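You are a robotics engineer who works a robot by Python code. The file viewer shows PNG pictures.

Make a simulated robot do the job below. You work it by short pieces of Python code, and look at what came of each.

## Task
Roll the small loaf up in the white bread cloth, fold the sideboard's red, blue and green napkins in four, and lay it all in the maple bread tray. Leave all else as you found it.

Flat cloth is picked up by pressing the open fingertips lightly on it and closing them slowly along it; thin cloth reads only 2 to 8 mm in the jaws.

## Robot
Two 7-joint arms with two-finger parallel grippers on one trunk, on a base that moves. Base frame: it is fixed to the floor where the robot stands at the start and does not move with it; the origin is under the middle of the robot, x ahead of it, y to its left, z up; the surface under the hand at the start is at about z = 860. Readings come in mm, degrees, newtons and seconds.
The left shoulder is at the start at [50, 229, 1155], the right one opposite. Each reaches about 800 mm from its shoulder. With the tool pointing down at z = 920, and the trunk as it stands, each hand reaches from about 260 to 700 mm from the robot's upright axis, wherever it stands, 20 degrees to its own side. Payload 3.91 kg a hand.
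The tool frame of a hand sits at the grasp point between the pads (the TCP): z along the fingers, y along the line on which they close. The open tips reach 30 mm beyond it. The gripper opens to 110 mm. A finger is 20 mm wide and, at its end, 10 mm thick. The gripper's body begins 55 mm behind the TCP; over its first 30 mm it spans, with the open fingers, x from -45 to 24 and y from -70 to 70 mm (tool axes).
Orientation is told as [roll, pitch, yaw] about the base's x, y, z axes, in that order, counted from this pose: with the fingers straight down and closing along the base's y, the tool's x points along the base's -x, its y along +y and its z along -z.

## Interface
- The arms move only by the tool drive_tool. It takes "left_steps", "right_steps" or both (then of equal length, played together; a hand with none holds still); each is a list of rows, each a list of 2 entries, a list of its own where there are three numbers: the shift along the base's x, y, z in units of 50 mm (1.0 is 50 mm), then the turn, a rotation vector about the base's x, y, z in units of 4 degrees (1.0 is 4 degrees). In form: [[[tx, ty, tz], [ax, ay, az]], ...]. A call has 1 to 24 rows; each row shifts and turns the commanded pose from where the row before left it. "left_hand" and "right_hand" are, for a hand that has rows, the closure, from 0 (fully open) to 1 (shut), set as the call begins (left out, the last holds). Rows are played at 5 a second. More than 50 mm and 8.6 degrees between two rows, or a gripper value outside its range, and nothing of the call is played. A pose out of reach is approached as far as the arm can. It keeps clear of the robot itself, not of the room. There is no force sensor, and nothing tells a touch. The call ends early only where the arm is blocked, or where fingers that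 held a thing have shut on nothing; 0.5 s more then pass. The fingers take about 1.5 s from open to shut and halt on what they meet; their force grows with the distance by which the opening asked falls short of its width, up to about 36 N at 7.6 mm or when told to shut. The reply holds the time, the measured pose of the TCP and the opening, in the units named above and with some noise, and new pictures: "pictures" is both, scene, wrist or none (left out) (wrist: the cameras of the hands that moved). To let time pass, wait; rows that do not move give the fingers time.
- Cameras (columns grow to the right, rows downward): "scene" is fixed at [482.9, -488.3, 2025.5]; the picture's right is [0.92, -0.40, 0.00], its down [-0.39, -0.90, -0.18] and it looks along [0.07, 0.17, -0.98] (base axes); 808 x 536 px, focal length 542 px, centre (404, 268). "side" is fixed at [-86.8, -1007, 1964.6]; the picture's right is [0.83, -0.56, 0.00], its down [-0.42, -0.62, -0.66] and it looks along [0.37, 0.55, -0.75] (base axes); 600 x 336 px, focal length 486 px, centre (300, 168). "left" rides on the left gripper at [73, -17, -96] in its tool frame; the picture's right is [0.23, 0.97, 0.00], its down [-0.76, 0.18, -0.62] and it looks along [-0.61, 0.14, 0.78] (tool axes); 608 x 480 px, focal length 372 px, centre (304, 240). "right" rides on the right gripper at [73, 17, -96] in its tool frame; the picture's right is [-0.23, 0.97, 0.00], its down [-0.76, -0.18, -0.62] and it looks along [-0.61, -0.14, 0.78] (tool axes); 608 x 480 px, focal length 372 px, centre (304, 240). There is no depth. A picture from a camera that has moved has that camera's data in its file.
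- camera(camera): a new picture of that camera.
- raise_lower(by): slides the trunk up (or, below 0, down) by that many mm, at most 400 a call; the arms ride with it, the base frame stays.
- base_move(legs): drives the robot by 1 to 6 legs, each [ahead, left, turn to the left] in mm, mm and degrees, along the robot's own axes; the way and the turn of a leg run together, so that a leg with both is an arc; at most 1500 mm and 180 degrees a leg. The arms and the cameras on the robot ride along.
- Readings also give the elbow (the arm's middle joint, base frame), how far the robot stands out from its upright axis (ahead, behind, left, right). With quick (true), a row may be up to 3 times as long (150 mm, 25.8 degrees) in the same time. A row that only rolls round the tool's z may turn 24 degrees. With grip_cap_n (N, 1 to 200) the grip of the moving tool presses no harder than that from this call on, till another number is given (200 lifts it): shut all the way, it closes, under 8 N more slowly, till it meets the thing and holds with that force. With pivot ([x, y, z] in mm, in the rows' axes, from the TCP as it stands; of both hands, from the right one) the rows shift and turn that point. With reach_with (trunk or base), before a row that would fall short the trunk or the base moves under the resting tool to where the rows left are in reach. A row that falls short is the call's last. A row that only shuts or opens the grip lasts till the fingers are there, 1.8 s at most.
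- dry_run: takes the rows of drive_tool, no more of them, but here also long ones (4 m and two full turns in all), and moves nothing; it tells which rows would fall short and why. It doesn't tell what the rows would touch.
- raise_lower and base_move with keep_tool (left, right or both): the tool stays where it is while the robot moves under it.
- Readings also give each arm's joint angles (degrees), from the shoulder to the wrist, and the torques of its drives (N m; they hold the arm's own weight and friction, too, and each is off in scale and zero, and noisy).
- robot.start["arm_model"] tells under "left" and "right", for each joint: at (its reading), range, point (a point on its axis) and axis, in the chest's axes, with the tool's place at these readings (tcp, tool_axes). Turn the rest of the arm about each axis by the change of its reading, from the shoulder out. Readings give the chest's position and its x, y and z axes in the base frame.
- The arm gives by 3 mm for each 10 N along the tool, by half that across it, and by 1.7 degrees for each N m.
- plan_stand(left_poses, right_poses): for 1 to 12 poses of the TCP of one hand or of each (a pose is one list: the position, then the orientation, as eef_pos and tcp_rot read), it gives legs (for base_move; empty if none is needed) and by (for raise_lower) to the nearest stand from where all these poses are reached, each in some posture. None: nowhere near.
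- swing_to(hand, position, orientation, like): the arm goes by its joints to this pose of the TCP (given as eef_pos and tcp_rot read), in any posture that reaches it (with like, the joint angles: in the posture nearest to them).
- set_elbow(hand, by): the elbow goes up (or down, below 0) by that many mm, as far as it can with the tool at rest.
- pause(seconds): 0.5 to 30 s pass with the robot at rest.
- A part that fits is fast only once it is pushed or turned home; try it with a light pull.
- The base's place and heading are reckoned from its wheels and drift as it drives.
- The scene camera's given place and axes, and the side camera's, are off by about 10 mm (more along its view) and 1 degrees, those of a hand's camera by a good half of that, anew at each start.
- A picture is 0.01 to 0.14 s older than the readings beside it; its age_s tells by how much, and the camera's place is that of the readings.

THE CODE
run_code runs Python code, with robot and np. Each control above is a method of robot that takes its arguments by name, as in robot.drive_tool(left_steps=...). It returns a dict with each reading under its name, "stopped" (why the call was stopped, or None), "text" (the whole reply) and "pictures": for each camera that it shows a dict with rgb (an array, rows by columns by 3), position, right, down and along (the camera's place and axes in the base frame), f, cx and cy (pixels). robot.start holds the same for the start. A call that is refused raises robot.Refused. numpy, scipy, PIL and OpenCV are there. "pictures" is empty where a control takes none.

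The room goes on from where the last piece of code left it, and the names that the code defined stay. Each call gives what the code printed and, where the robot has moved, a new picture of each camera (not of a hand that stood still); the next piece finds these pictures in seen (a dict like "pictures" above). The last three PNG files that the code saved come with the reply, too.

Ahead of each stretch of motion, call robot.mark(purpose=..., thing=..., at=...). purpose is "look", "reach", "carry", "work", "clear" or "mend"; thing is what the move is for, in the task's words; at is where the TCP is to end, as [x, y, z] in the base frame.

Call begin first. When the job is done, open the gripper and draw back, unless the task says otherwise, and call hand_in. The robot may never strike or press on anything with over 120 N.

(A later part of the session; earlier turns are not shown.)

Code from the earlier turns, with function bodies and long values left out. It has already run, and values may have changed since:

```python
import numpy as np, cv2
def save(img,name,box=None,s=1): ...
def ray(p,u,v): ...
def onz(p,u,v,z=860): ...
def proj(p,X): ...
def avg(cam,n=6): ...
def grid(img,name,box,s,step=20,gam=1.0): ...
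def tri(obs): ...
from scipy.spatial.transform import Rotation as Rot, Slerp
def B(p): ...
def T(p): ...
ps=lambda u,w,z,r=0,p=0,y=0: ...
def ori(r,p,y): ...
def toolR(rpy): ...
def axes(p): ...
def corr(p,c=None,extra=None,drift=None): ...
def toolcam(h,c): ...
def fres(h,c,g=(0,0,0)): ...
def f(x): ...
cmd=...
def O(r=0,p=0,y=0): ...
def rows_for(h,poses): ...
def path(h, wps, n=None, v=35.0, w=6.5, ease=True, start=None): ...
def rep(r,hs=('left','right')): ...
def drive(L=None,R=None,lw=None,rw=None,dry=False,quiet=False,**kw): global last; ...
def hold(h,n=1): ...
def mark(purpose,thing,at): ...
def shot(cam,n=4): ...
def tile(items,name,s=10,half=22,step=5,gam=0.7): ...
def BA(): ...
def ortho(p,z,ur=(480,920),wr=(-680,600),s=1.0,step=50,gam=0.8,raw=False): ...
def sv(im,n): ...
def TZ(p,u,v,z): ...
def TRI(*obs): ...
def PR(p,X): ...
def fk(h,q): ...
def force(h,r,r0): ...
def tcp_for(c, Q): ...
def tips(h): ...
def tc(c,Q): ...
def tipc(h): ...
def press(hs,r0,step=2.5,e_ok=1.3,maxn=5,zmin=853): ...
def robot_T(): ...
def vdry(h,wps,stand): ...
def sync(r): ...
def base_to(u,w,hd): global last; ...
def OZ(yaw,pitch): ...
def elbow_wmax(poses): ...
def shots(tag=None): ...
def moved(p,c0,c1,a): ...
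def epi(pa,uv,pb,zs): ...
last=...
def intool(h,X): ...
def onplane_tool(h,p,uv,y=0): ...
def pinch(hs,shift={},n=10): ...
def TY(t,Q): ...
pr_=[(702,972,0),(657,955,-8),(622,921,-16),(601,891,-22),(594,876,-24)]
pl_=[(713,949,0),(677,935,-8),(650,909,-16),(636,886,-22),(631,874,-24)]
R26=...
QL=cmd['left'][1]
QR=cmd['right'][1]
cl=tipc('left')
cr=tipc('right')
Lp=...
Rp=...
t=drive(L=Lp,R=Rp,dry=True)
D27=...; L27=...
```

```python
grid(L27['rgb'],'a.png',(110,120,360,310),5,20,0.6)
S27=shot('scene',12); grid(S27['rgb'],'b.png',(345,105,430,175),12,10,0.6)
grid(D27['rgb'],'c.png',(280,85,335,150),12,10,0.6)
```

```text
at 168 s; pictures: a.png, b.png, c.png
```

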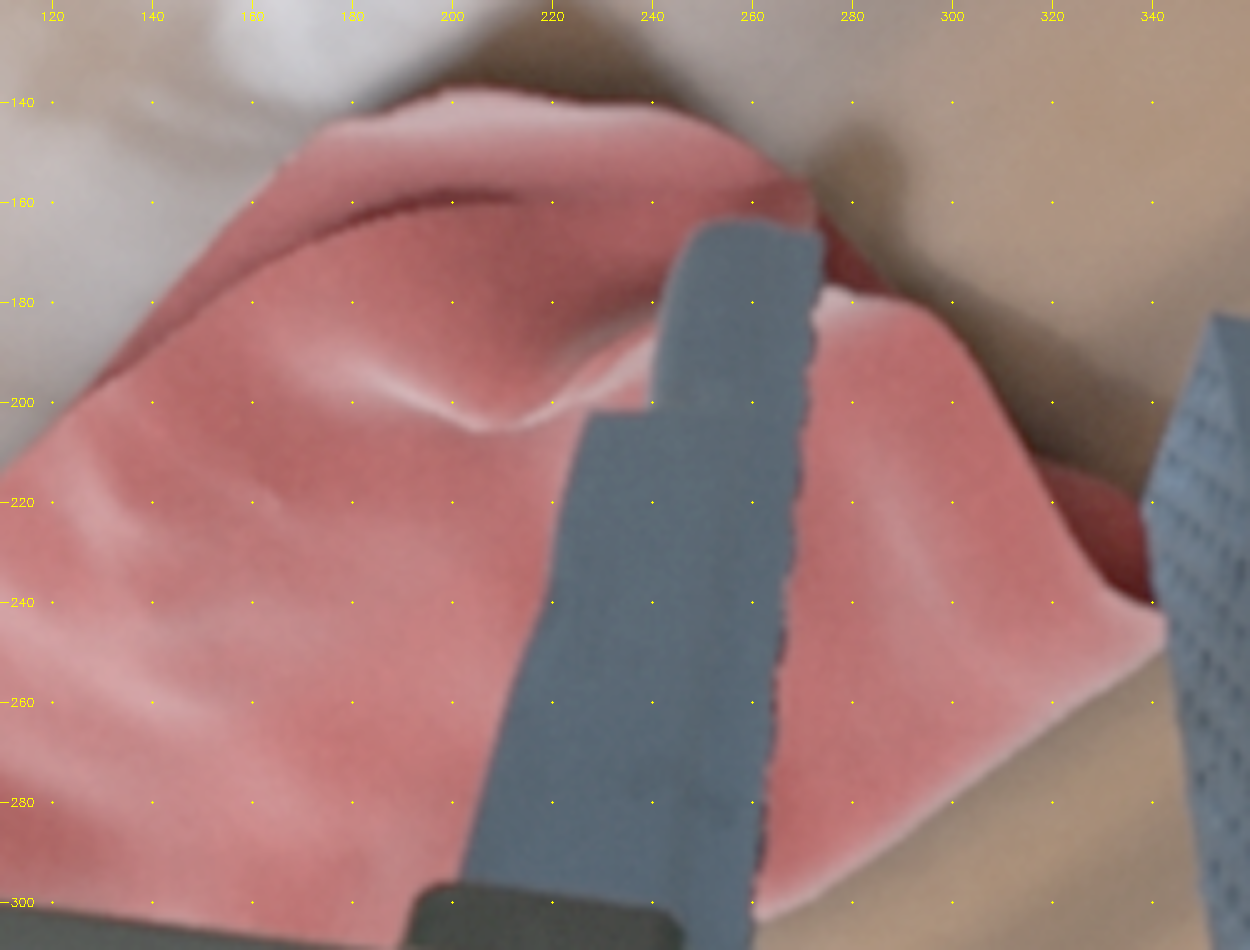

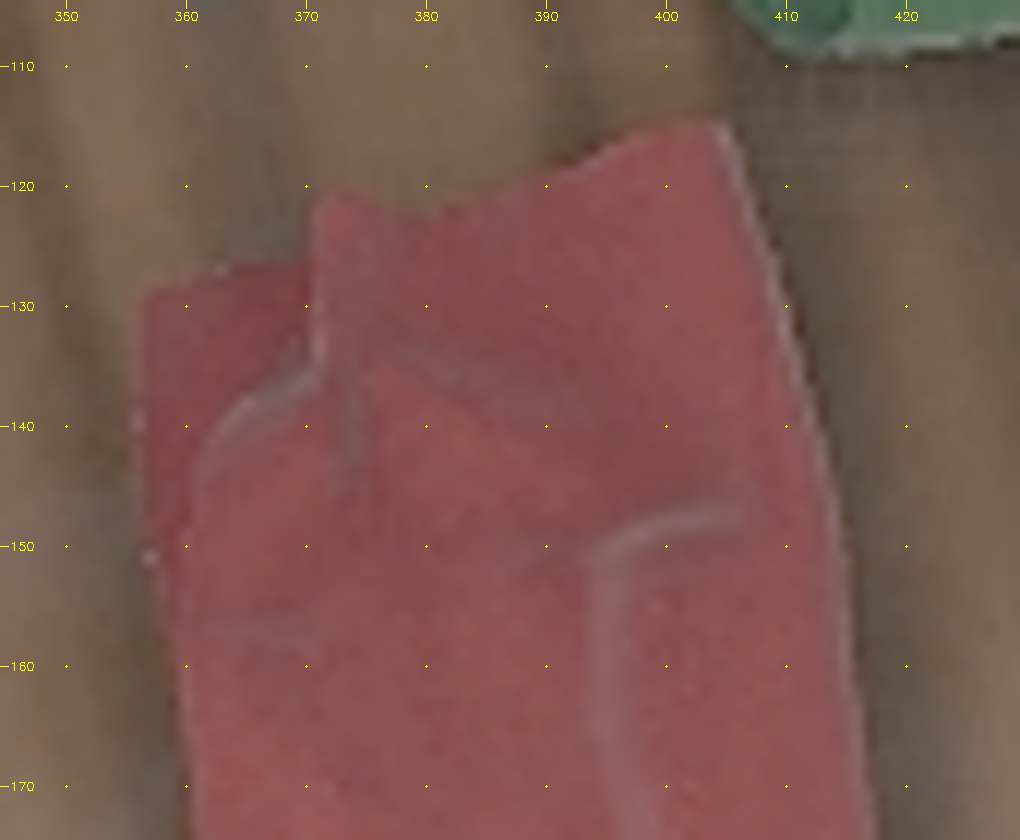

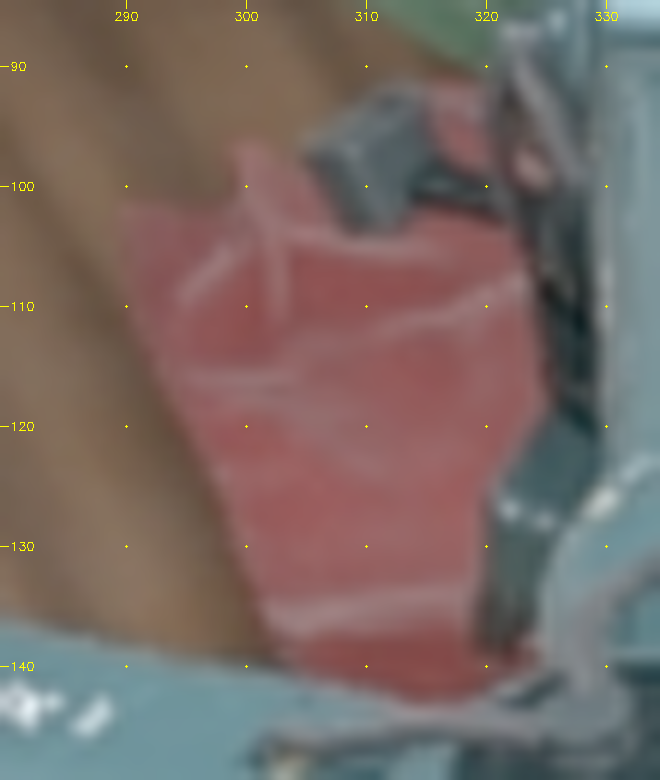

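```python
print(TRI((S27,(372,120.5)),(D27,(299.5,96.5))),TRI((S27,(372,120.5)),(L27,(271,157))),TRI((S27,(356,129.5)),(D27,(289.5,101.5))),TRI((S27,(356,129.5)),(L27,(200,137))))
print(TRI((S27,(404,115)),(L27,(343,246))))
```

```text
(array([628. , 161.7, 880.2]), [array([0.3, 0.2]), array([-0.2, -0.1])]) (array([625.6, 164.6, 874.1]), [array([-0.8,  0.5]), array([3.3, 1.9])]) (array([587. , 149.6, 880.9]), [array([-0.1, -0.1]), array([0.1, 0. ])]) (array([586.8, 149.9, 879.7]), [array([-0.2,  0.1]), array([0.8, 0.6])])
(array([697.9, 153.1, 886.1]), [array([-0.9,  1. ]), array([4.2, 1.6])])
at 168 s; pictures: none, as the robot has not moved
```

```python
Q=O(0,0,-60)
Lp=path('left',[tc((630,158,895),Q)],n=4)+path('left',[tc((628,157,866),Q),tc((620,156,863),Q),tc((613,155,863),Q)],n=7,start=tc((630,158,895),Q),ease=False)
mark('work','red napkin',Lp[-1][0])
r=drive(L=Lp,lw=0,grip_cap_n=200)
Lp=path('left',[tc((614,156,900),Q),tc((630,110,935),O(0,0,-25))],n=7)
mark('reach','red napkin',Lp[-1][0])
r=drive(L=Lp[:2],quiet=True); r=drive(L=Lp[2:],lw=48)
L28,R28,S28,D28=shots()
sv(np.hstack([ortho(p,870,(520,760),(-140,200),2.4,20,0.6) for p in (S28,L28)]),'a.png')
```

```text
left T [613.8 156.5 893.7] err [0.8 1.5 0.7] rpy [  0.   -0.2 -60. ] w 0.0 q [93, 39, -107, 115, 85, -75, 17] tq [11.3, -1.95, 6.98, -0.59, 0.0, -0.05, 0.05] elb [ 528.  434. 1163.]
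t 170.2 stopped None chest z 1157.1
left T [630.4 111.1 965.8] err [0.4 1.1 0.8] rpy [  0.    0.1 -24.7] w 48.2 q [100, 31, -102, 110, 96, -81, 53] tq [12.34, -1.58, 7.35, -1.3, -0.02, -0.15, 0.03] elb [ 547.  396. 1202.]
t 172.5 stopped None chest z 1157.3
at 172 s; pictures: scene, left, side, a.png
```

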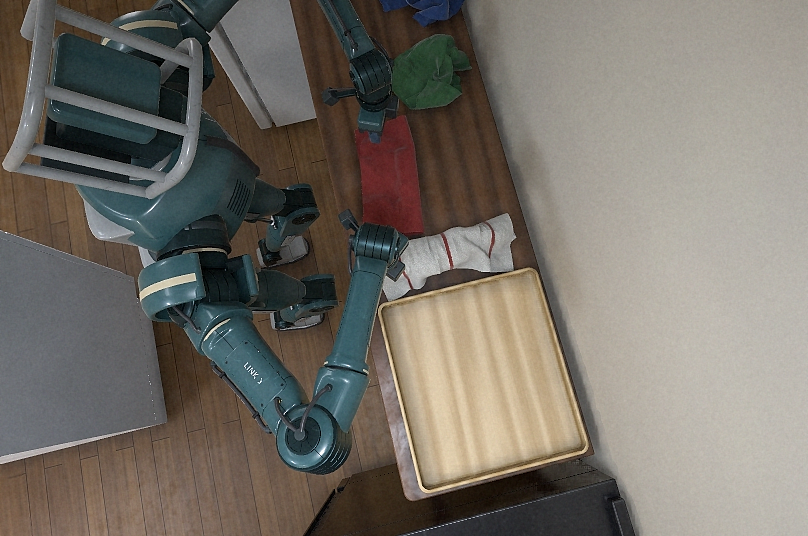

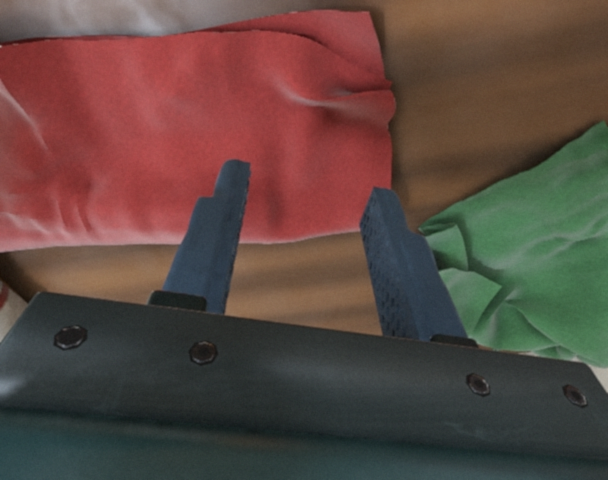

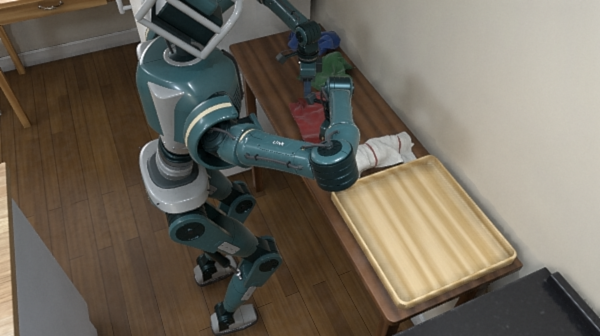

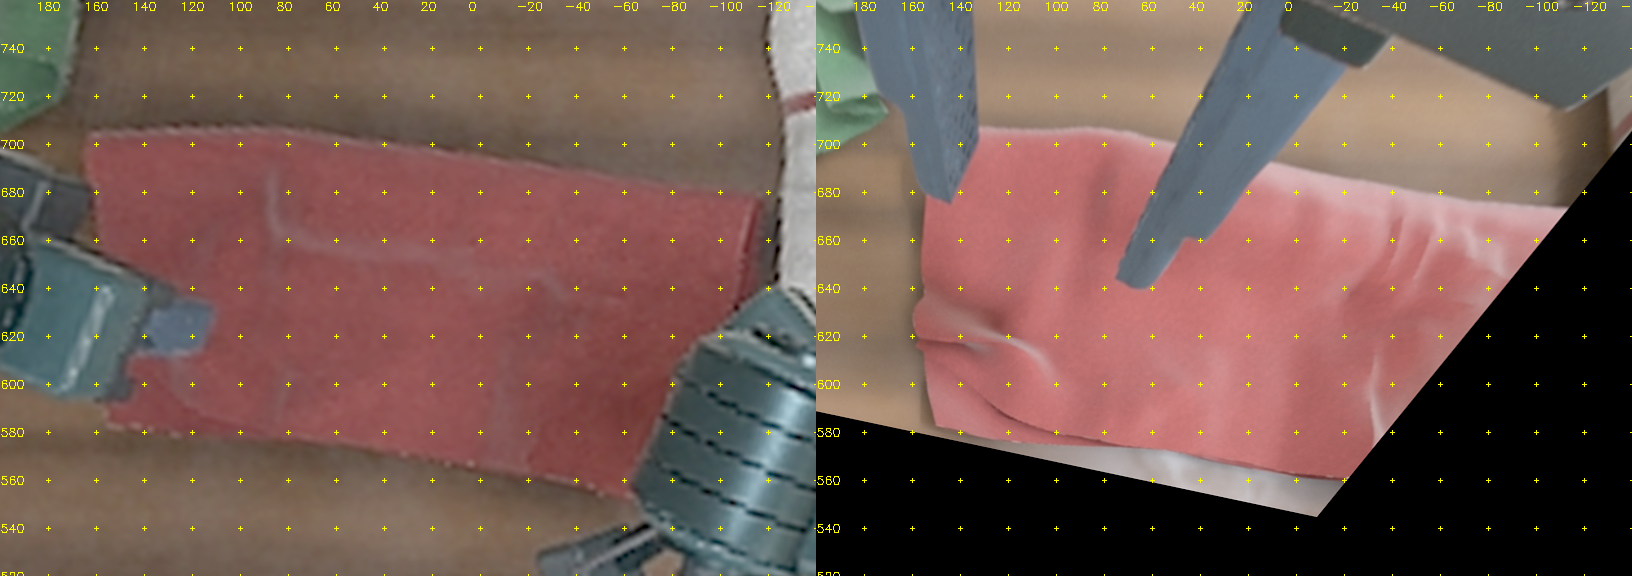

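```python
L28=shot('left',10)
grid(L28['rgb'],'a.png',(230,0,420,160),7,20,0.7)
```

```text
at 172 s; pictures: a.png
```

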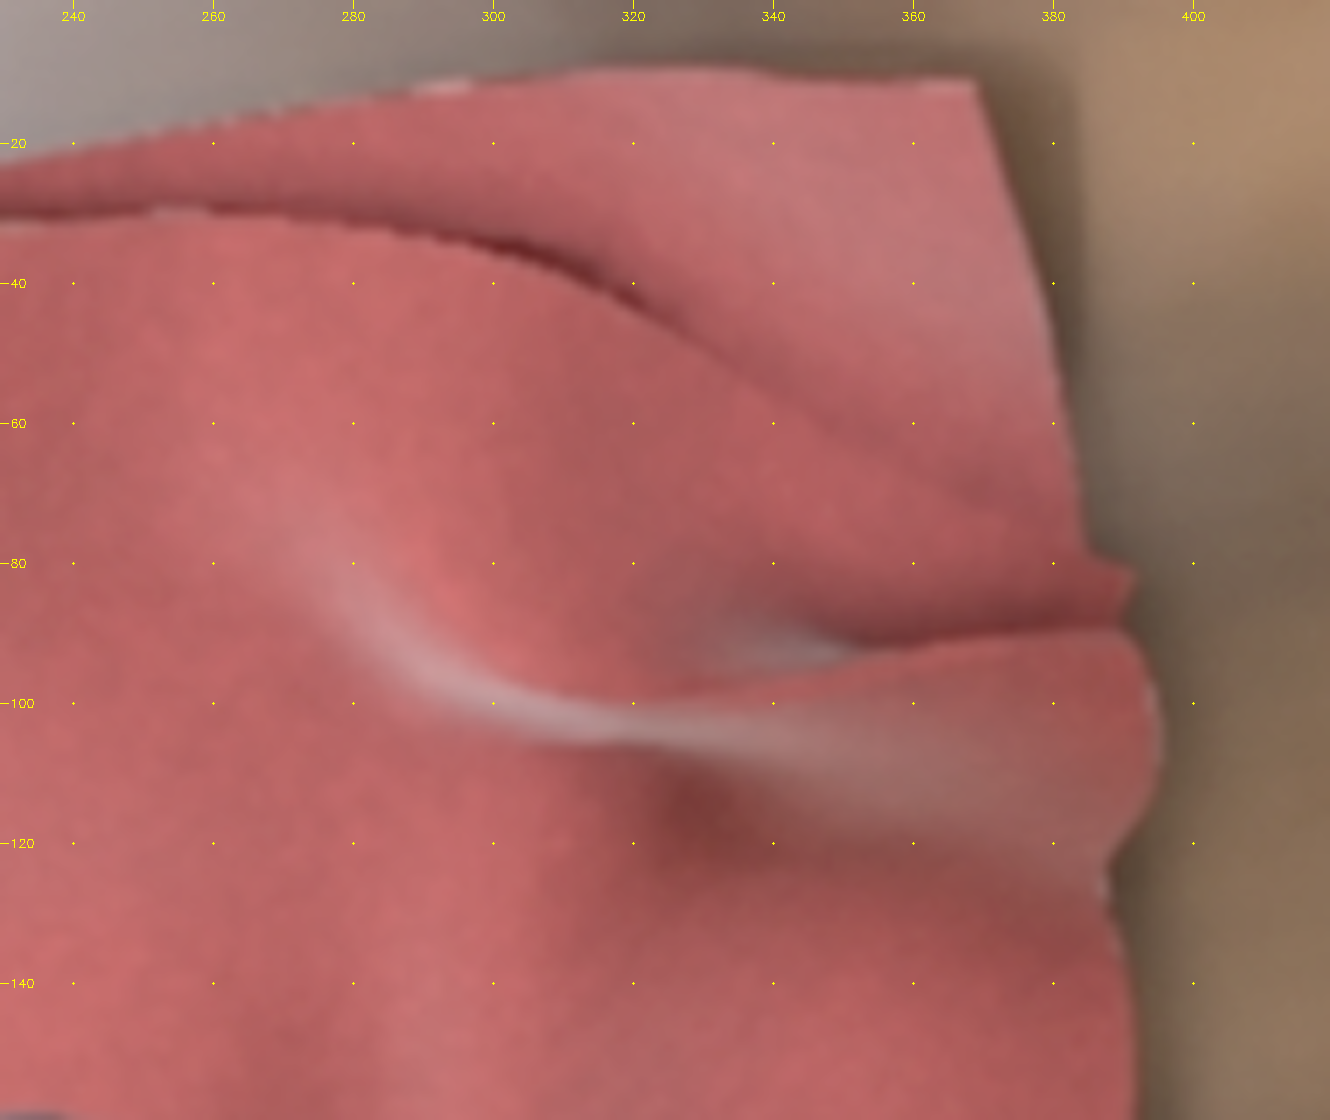

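```python
Q=O(0,0,-90)
mark('work','red napkin',[626,141,892])
r=drive(L=path('left',[tc((627,139,890),O(0,0,-87)),tc((626,141,866),Q)],n=10),lw=27)
r=press(['left'],r,step=2.,maxn=4,e_ok=0.9)
c=tipc('left')
r=drive(L=path('left',[tc(c+[-7,0,0],Q)],n=1),lw=41,quiet=True)
r=drive(L=path('left',[tc(c+[-14,0,0],Q)],n=1),lw=55,quiet=True)
Lp=path('left',[tc(c+[-14,0,28],Q),tc((631,80,925),O(0,0,-45))],n=8)
mark('reach','red napkin',Lp[-1][0])
r=drive(L=Lp,lw=48)
L29,R29,S29,D29=shots()
sv(np.hstack([ortho(p,870,(520,760),(-140,200),2.4,20,0.6) for p in (S29,L29)]),'a.png')
```

```text
left T [626.3 142.2 896.6] err [0.3 1.2 0.6] rpy [ -0.1   0.2 -89.9] w 27.4 q [93, 36, -107, 112, 86, -75, -14] tq [12.22, -1.29, 6.96, -0.61, -0.05, -0.17, 0.04] elb [ 537.  419. 1164.]
t 175.1 stopped None chest z 1157.3
left tip z 864.0 F [-0.   1.3  1.1] err [1.4 1.  0.4]
left tip z 862.0 F [-0.1  1.   1.3] err [1.3 1.2 0.6]
left tip z 860.0 F [-0.1  1.3  1.6] err [1.4 1.2 0.5]
left tip z 858.0 F [0.  0.8 2.4] err [1.5 1.  1.2]
left T [631.2  80.3 955.7] err [0.2 0.3 0.7] rpy [ -0.    0.2 -44.9] w 47.5 q [98, 25, -101, 106, 95, -81, 35] tq [12.25, -1.51, 7.86, -1.51, 0.2, -0.03, 0.06] elb [ 560.  369. 1192.]
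t 180.4 stopped None chest z 1155.7
at 180 s; pictures: scene, left, side, a.png
```

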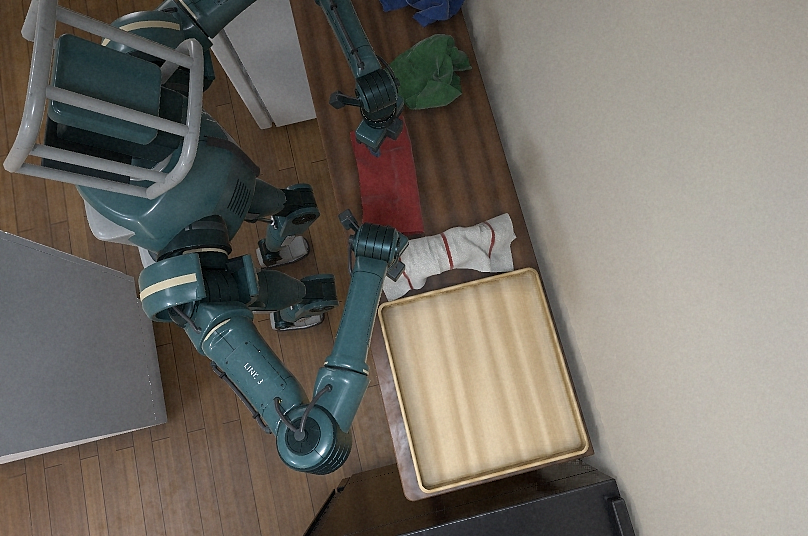

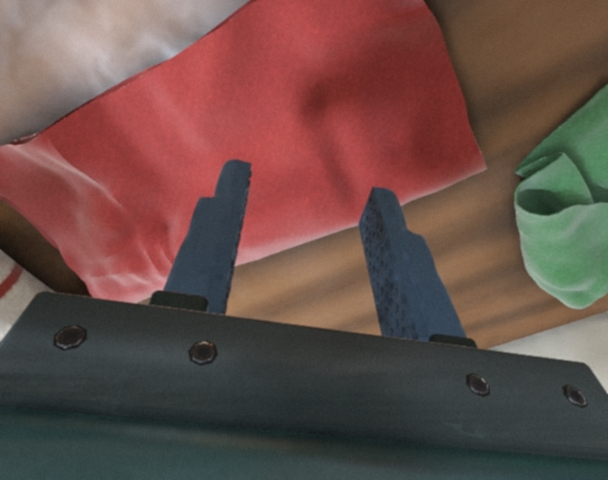

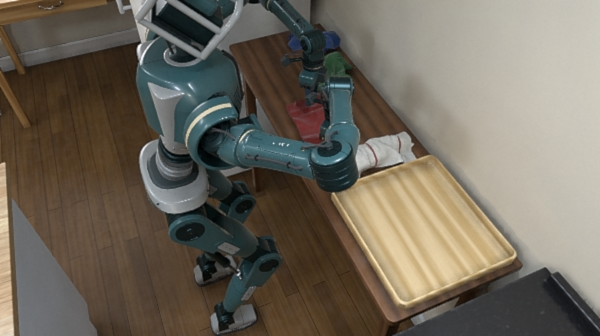

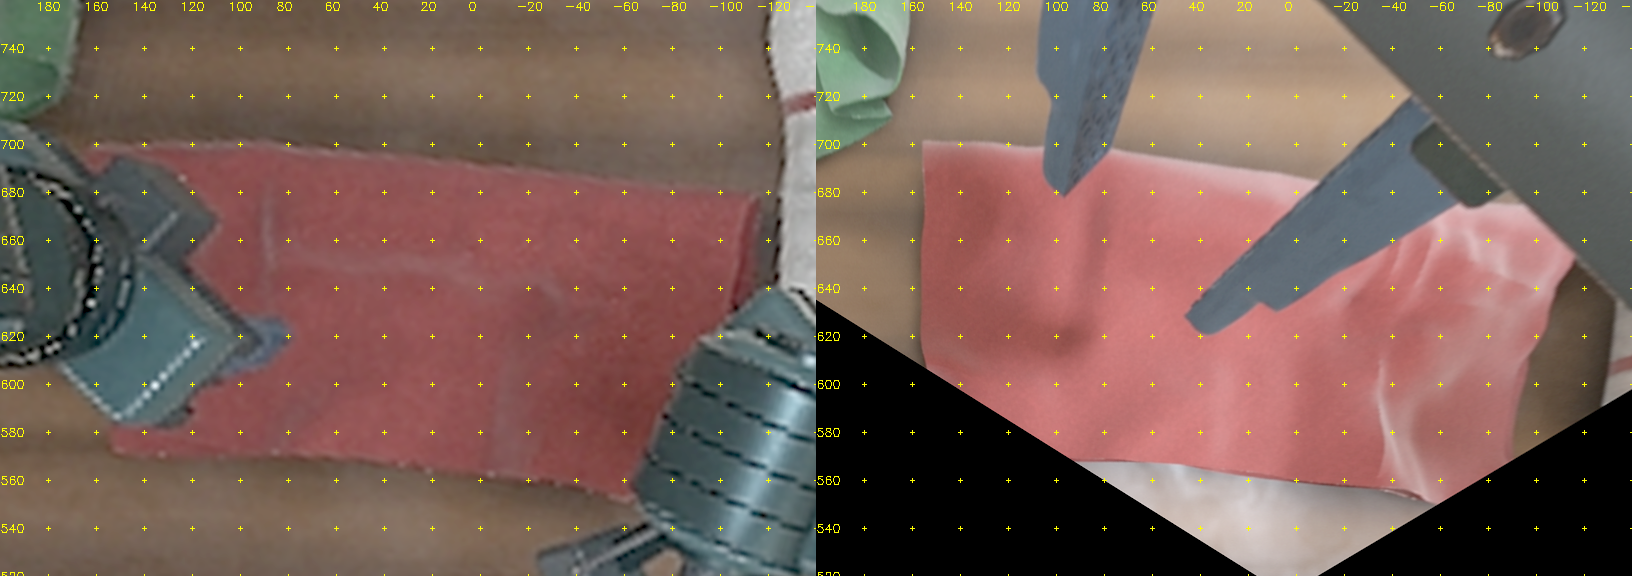

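```python
Q=O(0,0,-5)
mark('reach','red napkin',[627,27,890])
r=drive(L=path('left',[tc((627,30,890),O(0,0,-9)),tc((627,26,863),Q)],n=7),lw=48)
r=press(['left'],r,step=2.5,maxn=4,e_ok=1.5)
r=pinch(['left'])
L30=shot('left',2)
```

```text
left T [627.8  26.3 893.7] err [0.8 0.3 0.7] rpy [ 0.2  0.  -4.8] w 47.5 q [93, 14, -106, 99, 90, -74, 80] tq [12.52, -0.37, 7.28, -0.57, 0.07, 0.01, -0.01] elb [ 580.  311. 1165.]
t 182.3 stopped None chest z 1156.5
left tip z 860.5 F [-0.6  2.2  1. ] err [0.9 0.9 0.9]
left tip z 858.0 F [-0.7  2.4  1.4] err [1.  1.  1.2]
left tip z 855.5 F [-0.8  3.2  7.1] err [1.  1.  3.3]
left T [628.   26.6 888.8] err [1.  0.6 3.3] rpy [-0.1 -0.1 -4.9] w 1.9 q [92, 14, -106, 99, 89, -74, 80] tq [10.39, -1.39, 5.92, -0.28, 0.31, 0.11, 0.01] elb [ 580.  311. 1161.]
t 189.1 stopped None chest z 1156.5
at 189 s; pictures: scene, left, side
```

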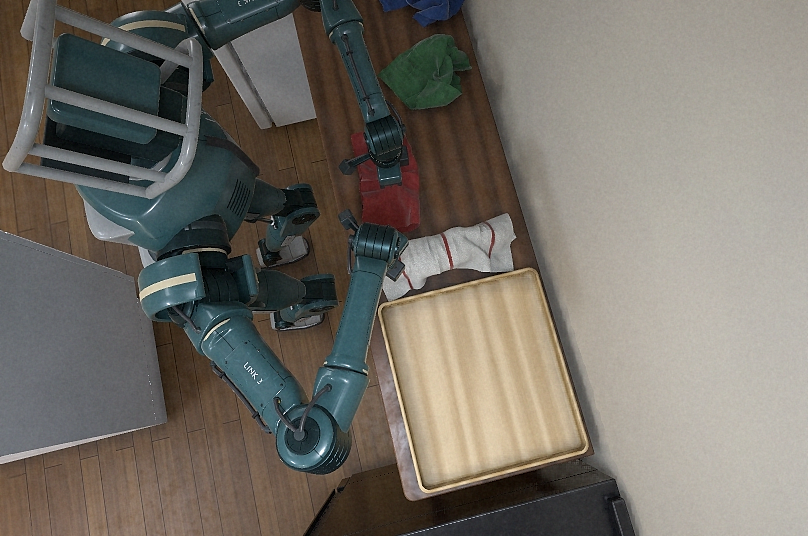

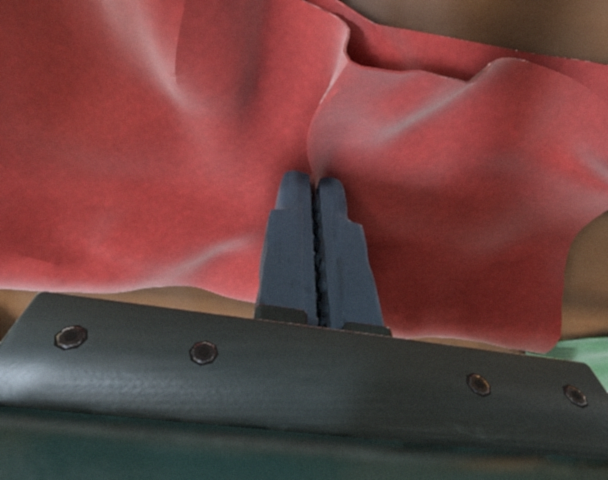

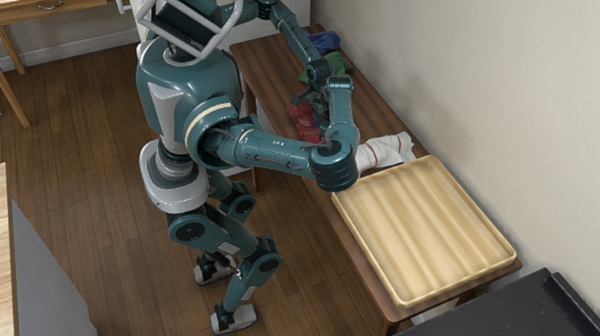

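```python
mark('mend','red napkin',cmd['left'][0])
r=drive(L=[(cmd['left'][0]+[0,0,1.5],cmd['left'][1])]*4,lw=50,grip_cap_n=200,quiet=True)
Q=O(0,0,-5)
r=drive(L=path('left',[tc((630,26,897),Q)],n=2),quiet=True)
mark('work','red napkin',[680,22,890])
r=drive(L=path('left',[tc((672,22,900),Q)],n=3),lw=0,quiet=True)
r=drive(L=path('left',[tc((680,22,885),Q),tc((681,22,858),Q)],n=4)+[tc((681,22,858),Q)],quiet=False)
Lp=path('left',[tc((678,26,900),Q),tc((640,128,905),O(0,0,-2))],n=7)
mark('reach','red napkin',Lp[-1][0])
r=drive(L=Lp[:2],quiet=True); r=drive(L=Lp[2:],lw=52)
L31,R31,S31,D31=shots()
sv(np.hstack([ortho(p,865,(520,760),(-140,200),2.4,20,0.6) for p in (S31,L31)]),'a.png')
```

```text
left T [680.9  22.5 888.3] err [-0.1  0.5  0.3] rpy [ 0.  -0.1 -4.9] w 0.0 q [90, 12, -105, 86, 91, -75, 69] tq [13.29, -1.15, 7.03, -0.86, 0.0, 0.01, 0.05] elb [ 582.  297. 1154.]
t 193.1 stopped None chest z 1156.3
left T [640.6 128.2 935.9] err [0.6 0.2 0.9] rpy [-0.3 -0.2 -2. ] w 52.1 q [98, 33, -105, 109, 92, -78, 73] tq [11.79, -1.52, 7.31, -1.16, 0.07, -0.11, 0.0] elb [ 543.  408. 1187.]
t 195.4 stopped None chest z 1157.3
at 195 s; pictures: scene, left, side, a.png
```

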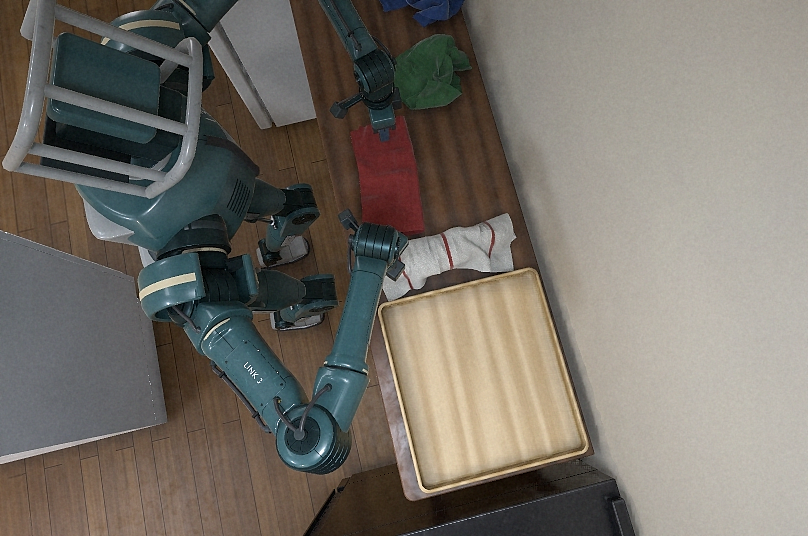

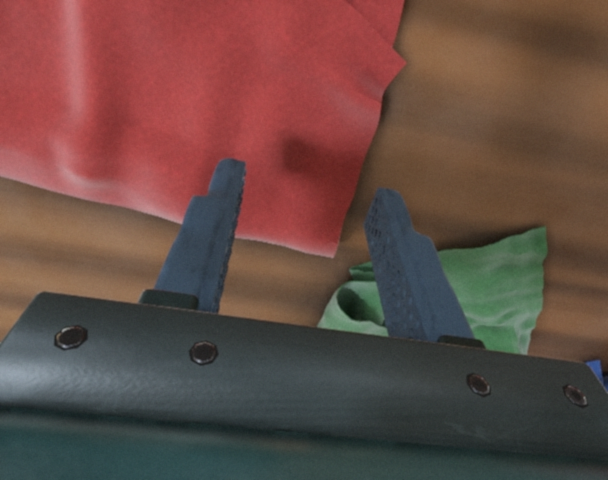

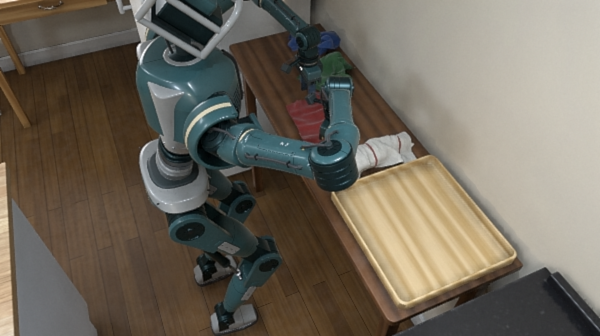

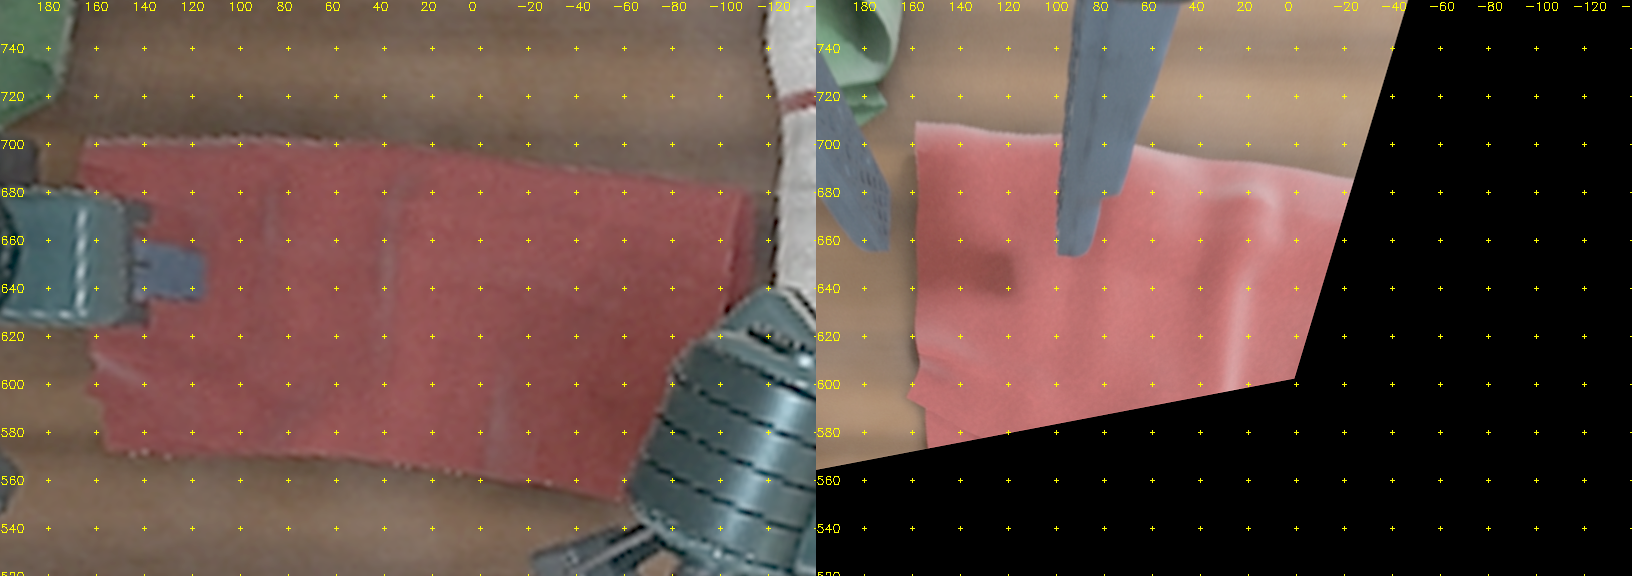

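```python
Q=O(-1.2,0,-2)
mark('reach','red napkin',[630,138,888])
r=drive(L=path('left',[tc((630,138,862),Q)],n=3)); r0=r
r=press(['left'],r,step=2.,maxn=5,e_ok=1.8)
def scoop(h,dirv,widths):
    w0=last[h+'_gripper_width']; p0=cmd[h][0].copy(); K='L' if h=='left' else 'R'; W='lw' if h=='left' else 'rw'
    for w in widths:
        r=drive(**{K:path(h,[(p0+np.array(dirv)*(w0-w)/2,None)],n=1),W:w},grip_cap_n=200 if w>0 else 20,quiet=True)
    return r
r=scoop('left',[0,-1,0],[42,32,22]); rep(r,['left'])
L32=shot('left',2); grid(L32['rgb'],'a.png',(150,40,480,320),4,20,0.7)
```

```text
left T [630.1 139.2 892.5] err [0.1 0.6 0.5] rpy [-1.3  0.  -2.1] w 52.1 q [93, 36, -107, 111, 87, -73, 73] tq [11.82, -1.24, 7.25, -0.59, 0.04, -0.02, 0.0] elb [ 539.  418. 1164.]
t 196.4 stopped None chest z 1157.3
left tip z 860.0 F [-1.   1.2  1.7] err [0.7 0.7 0.9]
left tip z 858.0 F [0.1 0.5 0.4] err [0.8 0.6 0.7]
left tip z 856.0 F [0.  1.  3.6] err [0.7 0.6 2. ]
left T [630.4 124.1 888.1] err [0.4 0.5 2.1] rpy [-1.5 -0.1 -2.2] w 21.8 q [92, 33, -108, 109, 87, -72, 75] tq [10.19, -1.7, 6.02, -0.46, 0.09, 0.05, 0.01] elb [ 546.  405. 1164.]
t 199.9 stopped None chest z 1158.7
at 200 s; pictures: scene, left, side, a.png
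```

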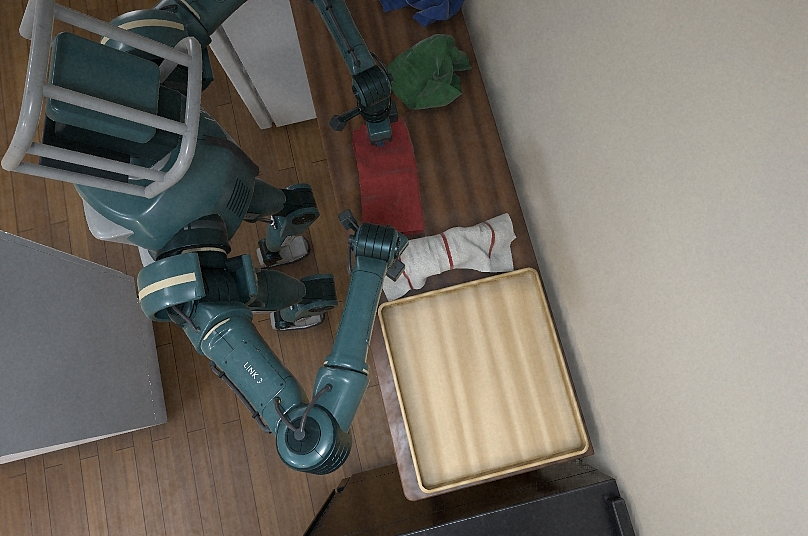

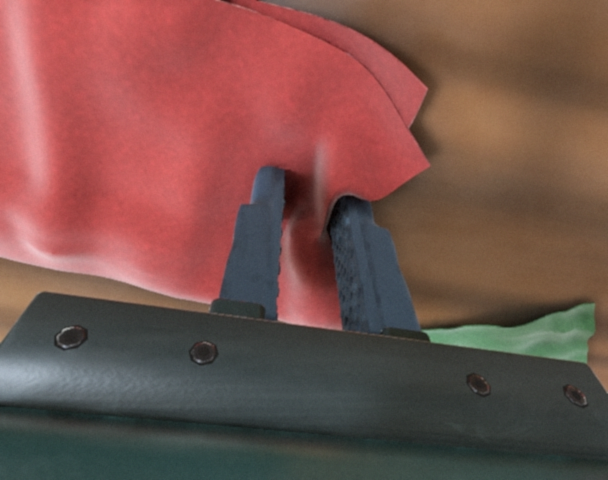

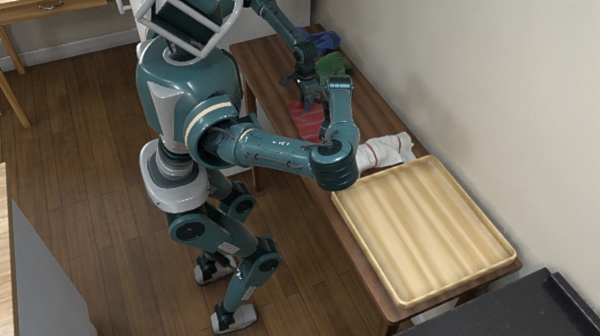

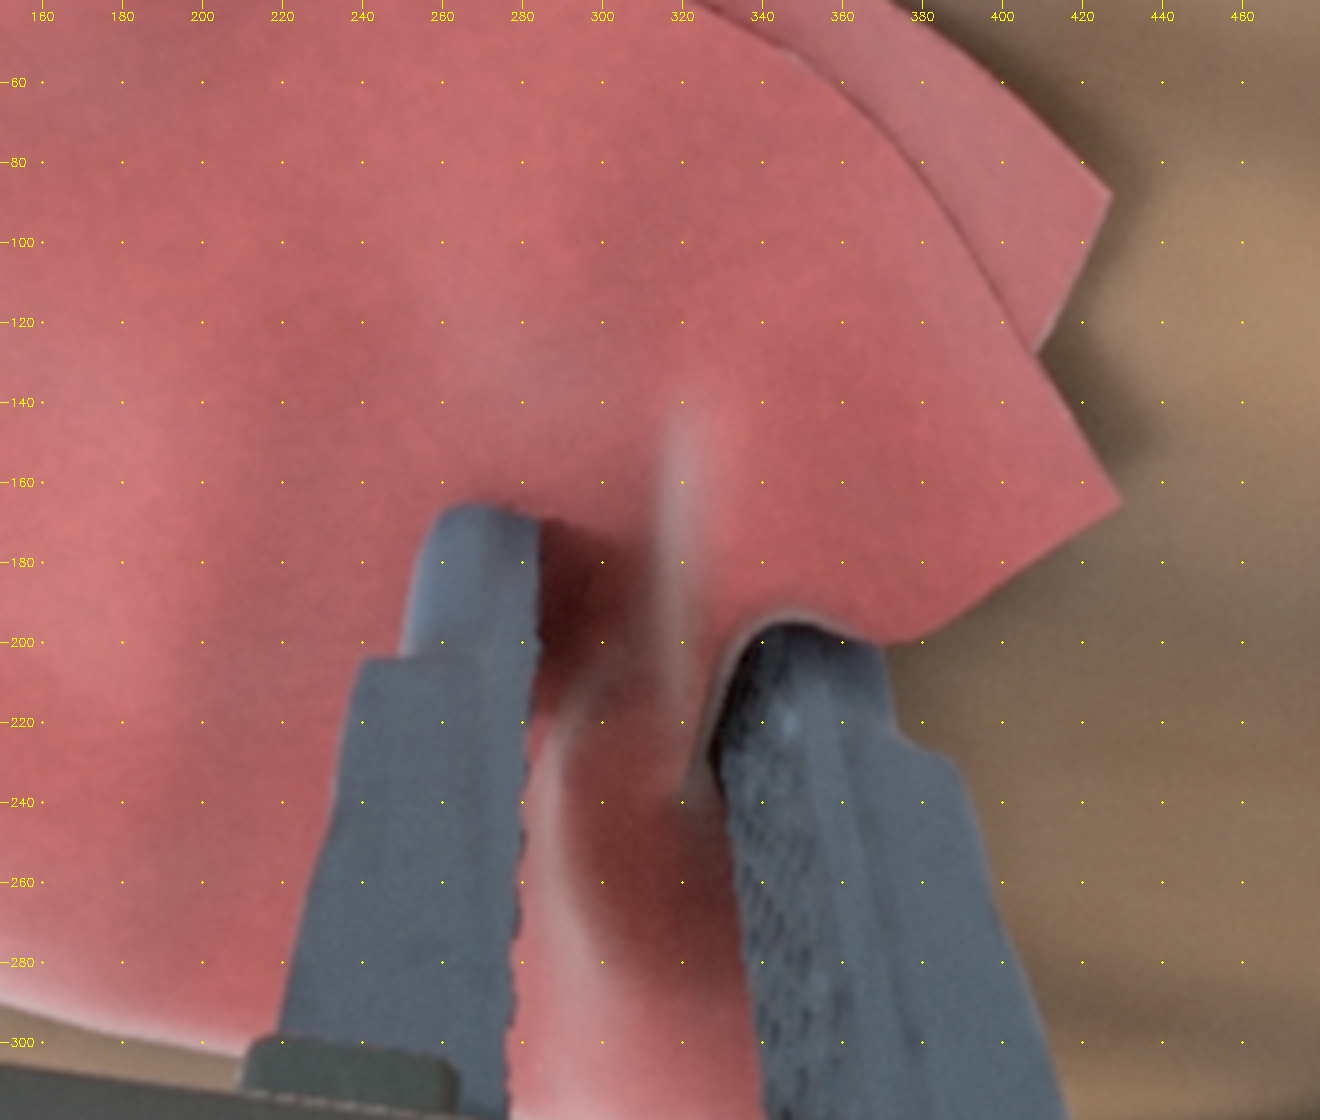

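```python
r=scoop('left',[0,-1,0],[12,0]); 
if r['left_gripper_width']>5: r=drive(L=hold('left'),lw=0,quiet=True)
rep(r,['left']); c=tipc('left'); print(c)
```

```text
left T [630.9 113.5 888.5] err [0.9 0.8 2.5] rpy [-1.4 -0.2 -2.2] w 2.4 q [92, 31, -107, 108, 87, -72, 76] tq [10.43, -1.83, 6.12, -0.81, 0.05, 0.06, 0.05] elb [ 551.  396. 1163.]
t 201.4 stopped None chest z 1158.7
[630.   112.05 856.  ]
at 201 s; pictures: scene, left, side
```

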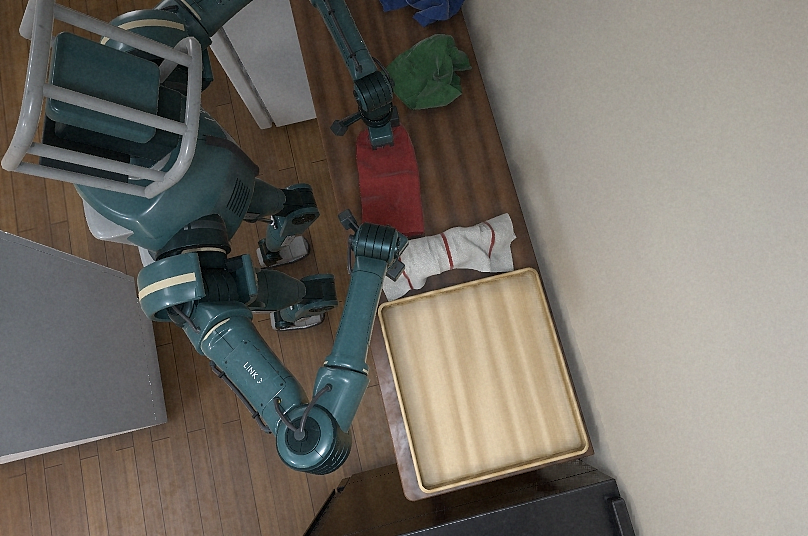

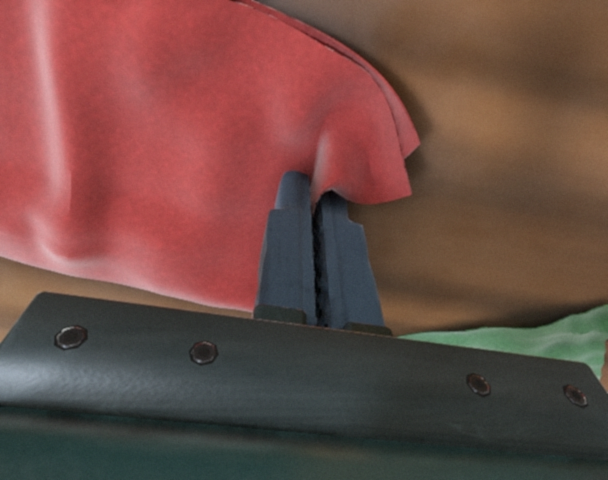

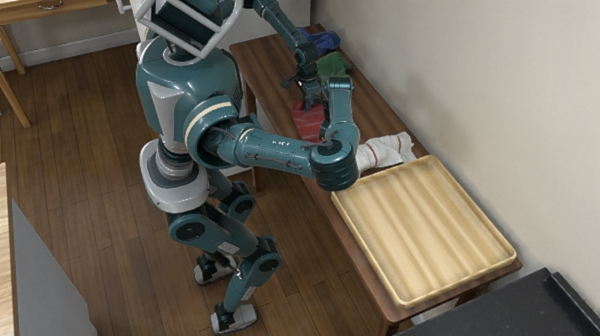

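```python
Lp=path('left',[tc((629,104,898),O(-3,0,-2)),tc((626,72,936),O(-5,0,-4)),tc((622,25,950),O(2,0,-6))],n=8)
Rp=path('right',[((560,-300,1030),O(0,0,-50))],n=8)
t=drive(L=Lp,R=Rp,dry=True);print(t)
if t.startswith('every'):
    mark('work','red napkin',Lp[-1][0])
    r=drive(L=Lp,R=Rp)
    L33,R33,S33,D33=shots()
    tile([(S33,(390,185)),(D33,(315,115))],'c.png',s=6,half=55,step=10,gam=0.6)
```

```text
every row is in reach
left T [622.1  24.9 980.8] err [0.2 1.  0.8] rpy [ 1.8  0.1 -6.1] w 2.4 q [101, 15, -100, 101, 99, -83, 79] tq [12.25, -0.41, 7.95, -1.71, 0.07, 0.01, -0.01] elb [ 575.  312. 1211.]
right T [ 559.8 -299.3 1030.3] err [-0.2  0.7  0.3] rpy [ -0.1  -0.1 -50.1] w 29.8 q [131, 78, -121, 127, -78, 93, -83] tq [5.91, -5.77, 4.93, -0.41, 0.06, 0.01, 0.24] elb [ 341. -504. 1202.]
t 203.5 stopped None chest z 1156.4
at 203 s; pictures: scene, right, left, side, c.png
```

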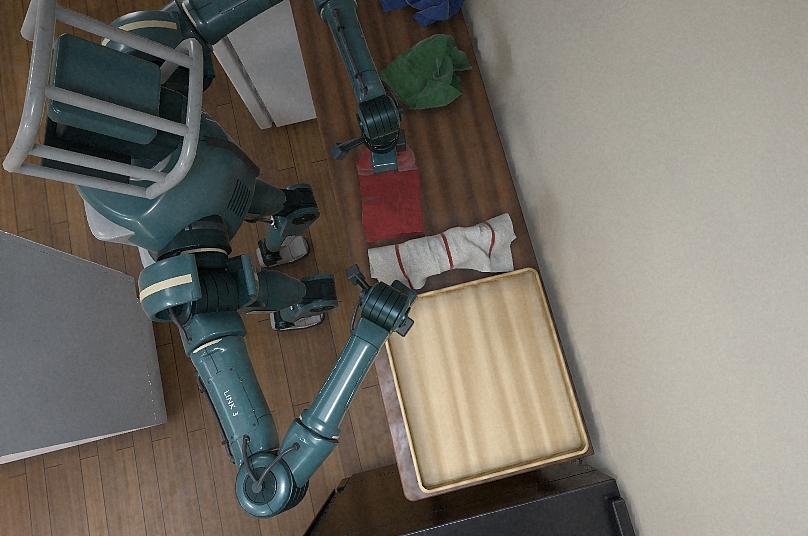

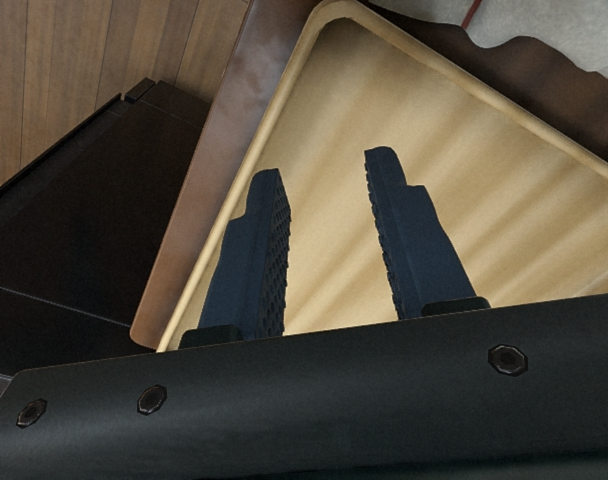

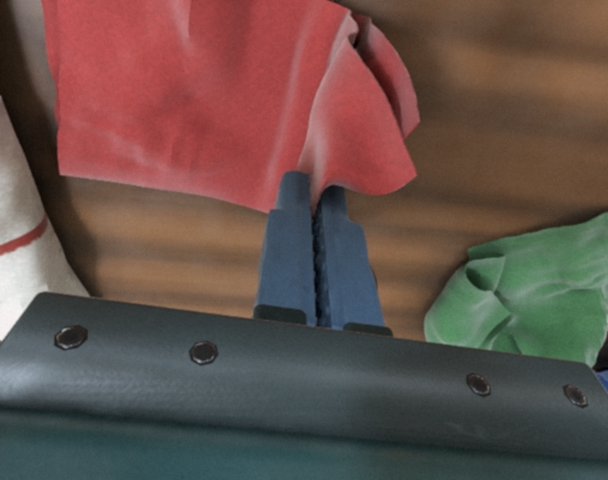

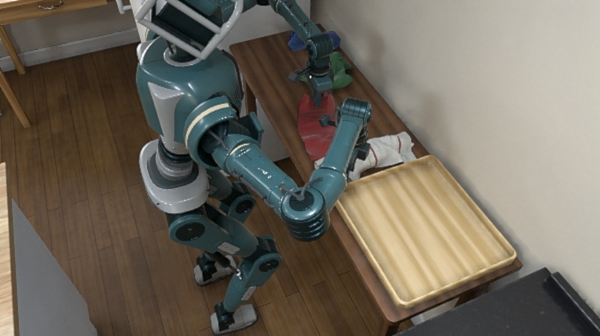

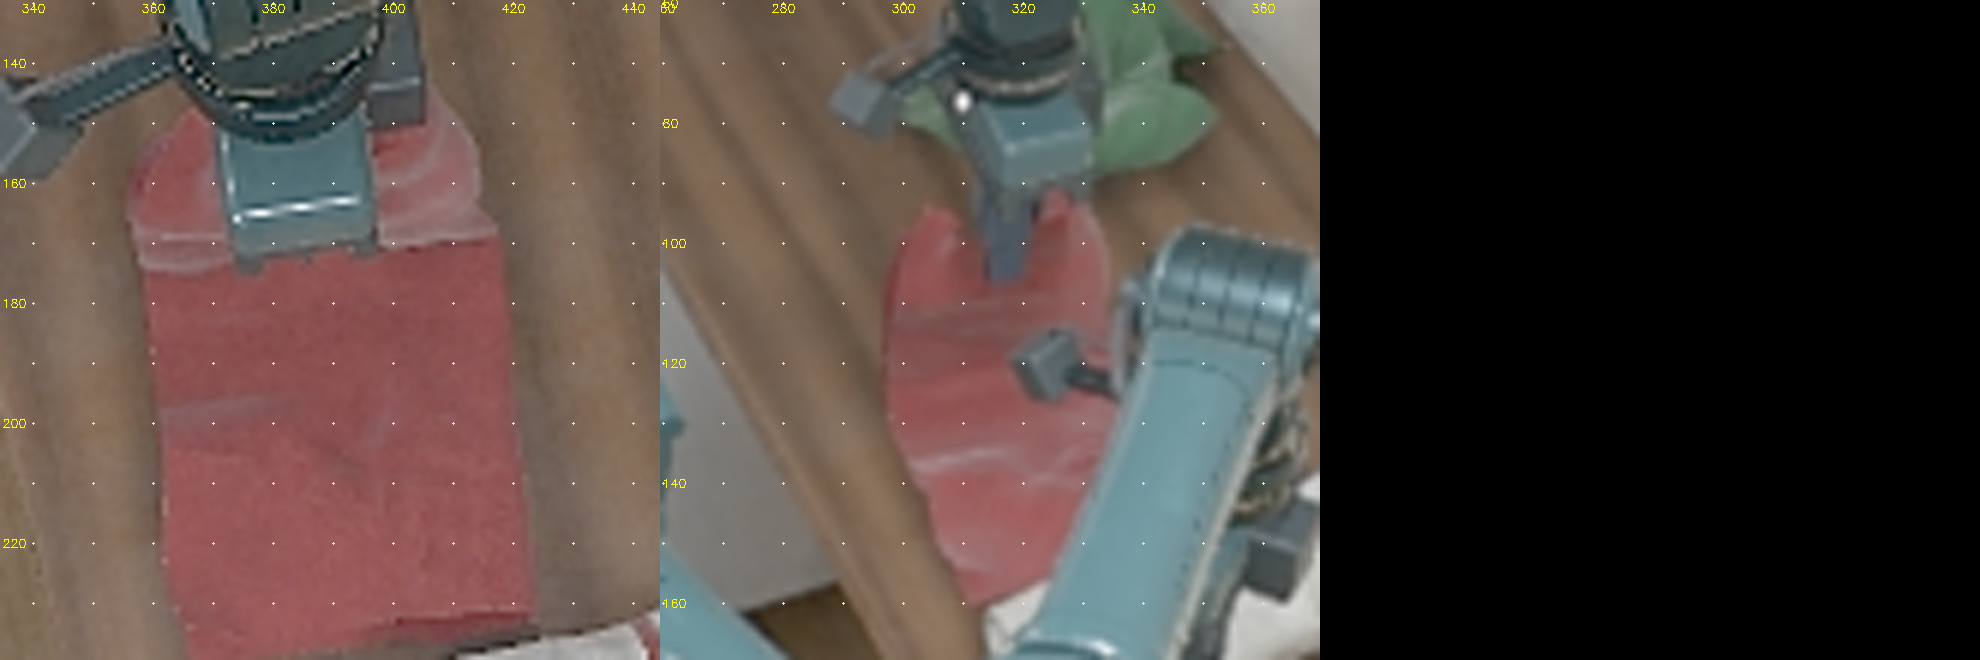

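```python
sv(ortho(S33,868,(520,760),(-160,120),3,20,0.6),'b.png')
Lp=path('left',[tc((619,-12,938),O(12,0,-7)),tc((616,-42,912),O(21,0,-8)),tc((615,-56,885),O(25,0,-8))],n=9)
t=drive(L=Lp,dry=True);print(t)
if t.startswith('every'):
    mark('work','red napkin',Lp[-1][0])
    r=drive(L=Lp)
    L34,R34,S34,D34=shots()
    sv(np.hstack([ortho(p,875,(520,760),(-160,120),3,20,0.6) for p in (S34,L34)]),'a.png')
```

```text
every row is in reach
left T [613.1 -67.8 913.6] err [-0.2  0.8  1.4] rpy [24.9 -0.3 -8.1] w 2.4 q [96, -19, -110, 70, 98, -96, 79] tq [12.15, 0.37, 6.63, -1.65, -0.09, -0.38, 0.0] elb [ 562.  137. 1178.]
t 205.8 stopped None chest z 1156.3
at 206 s; pictures: scene, left, side, b.png, a.png
```

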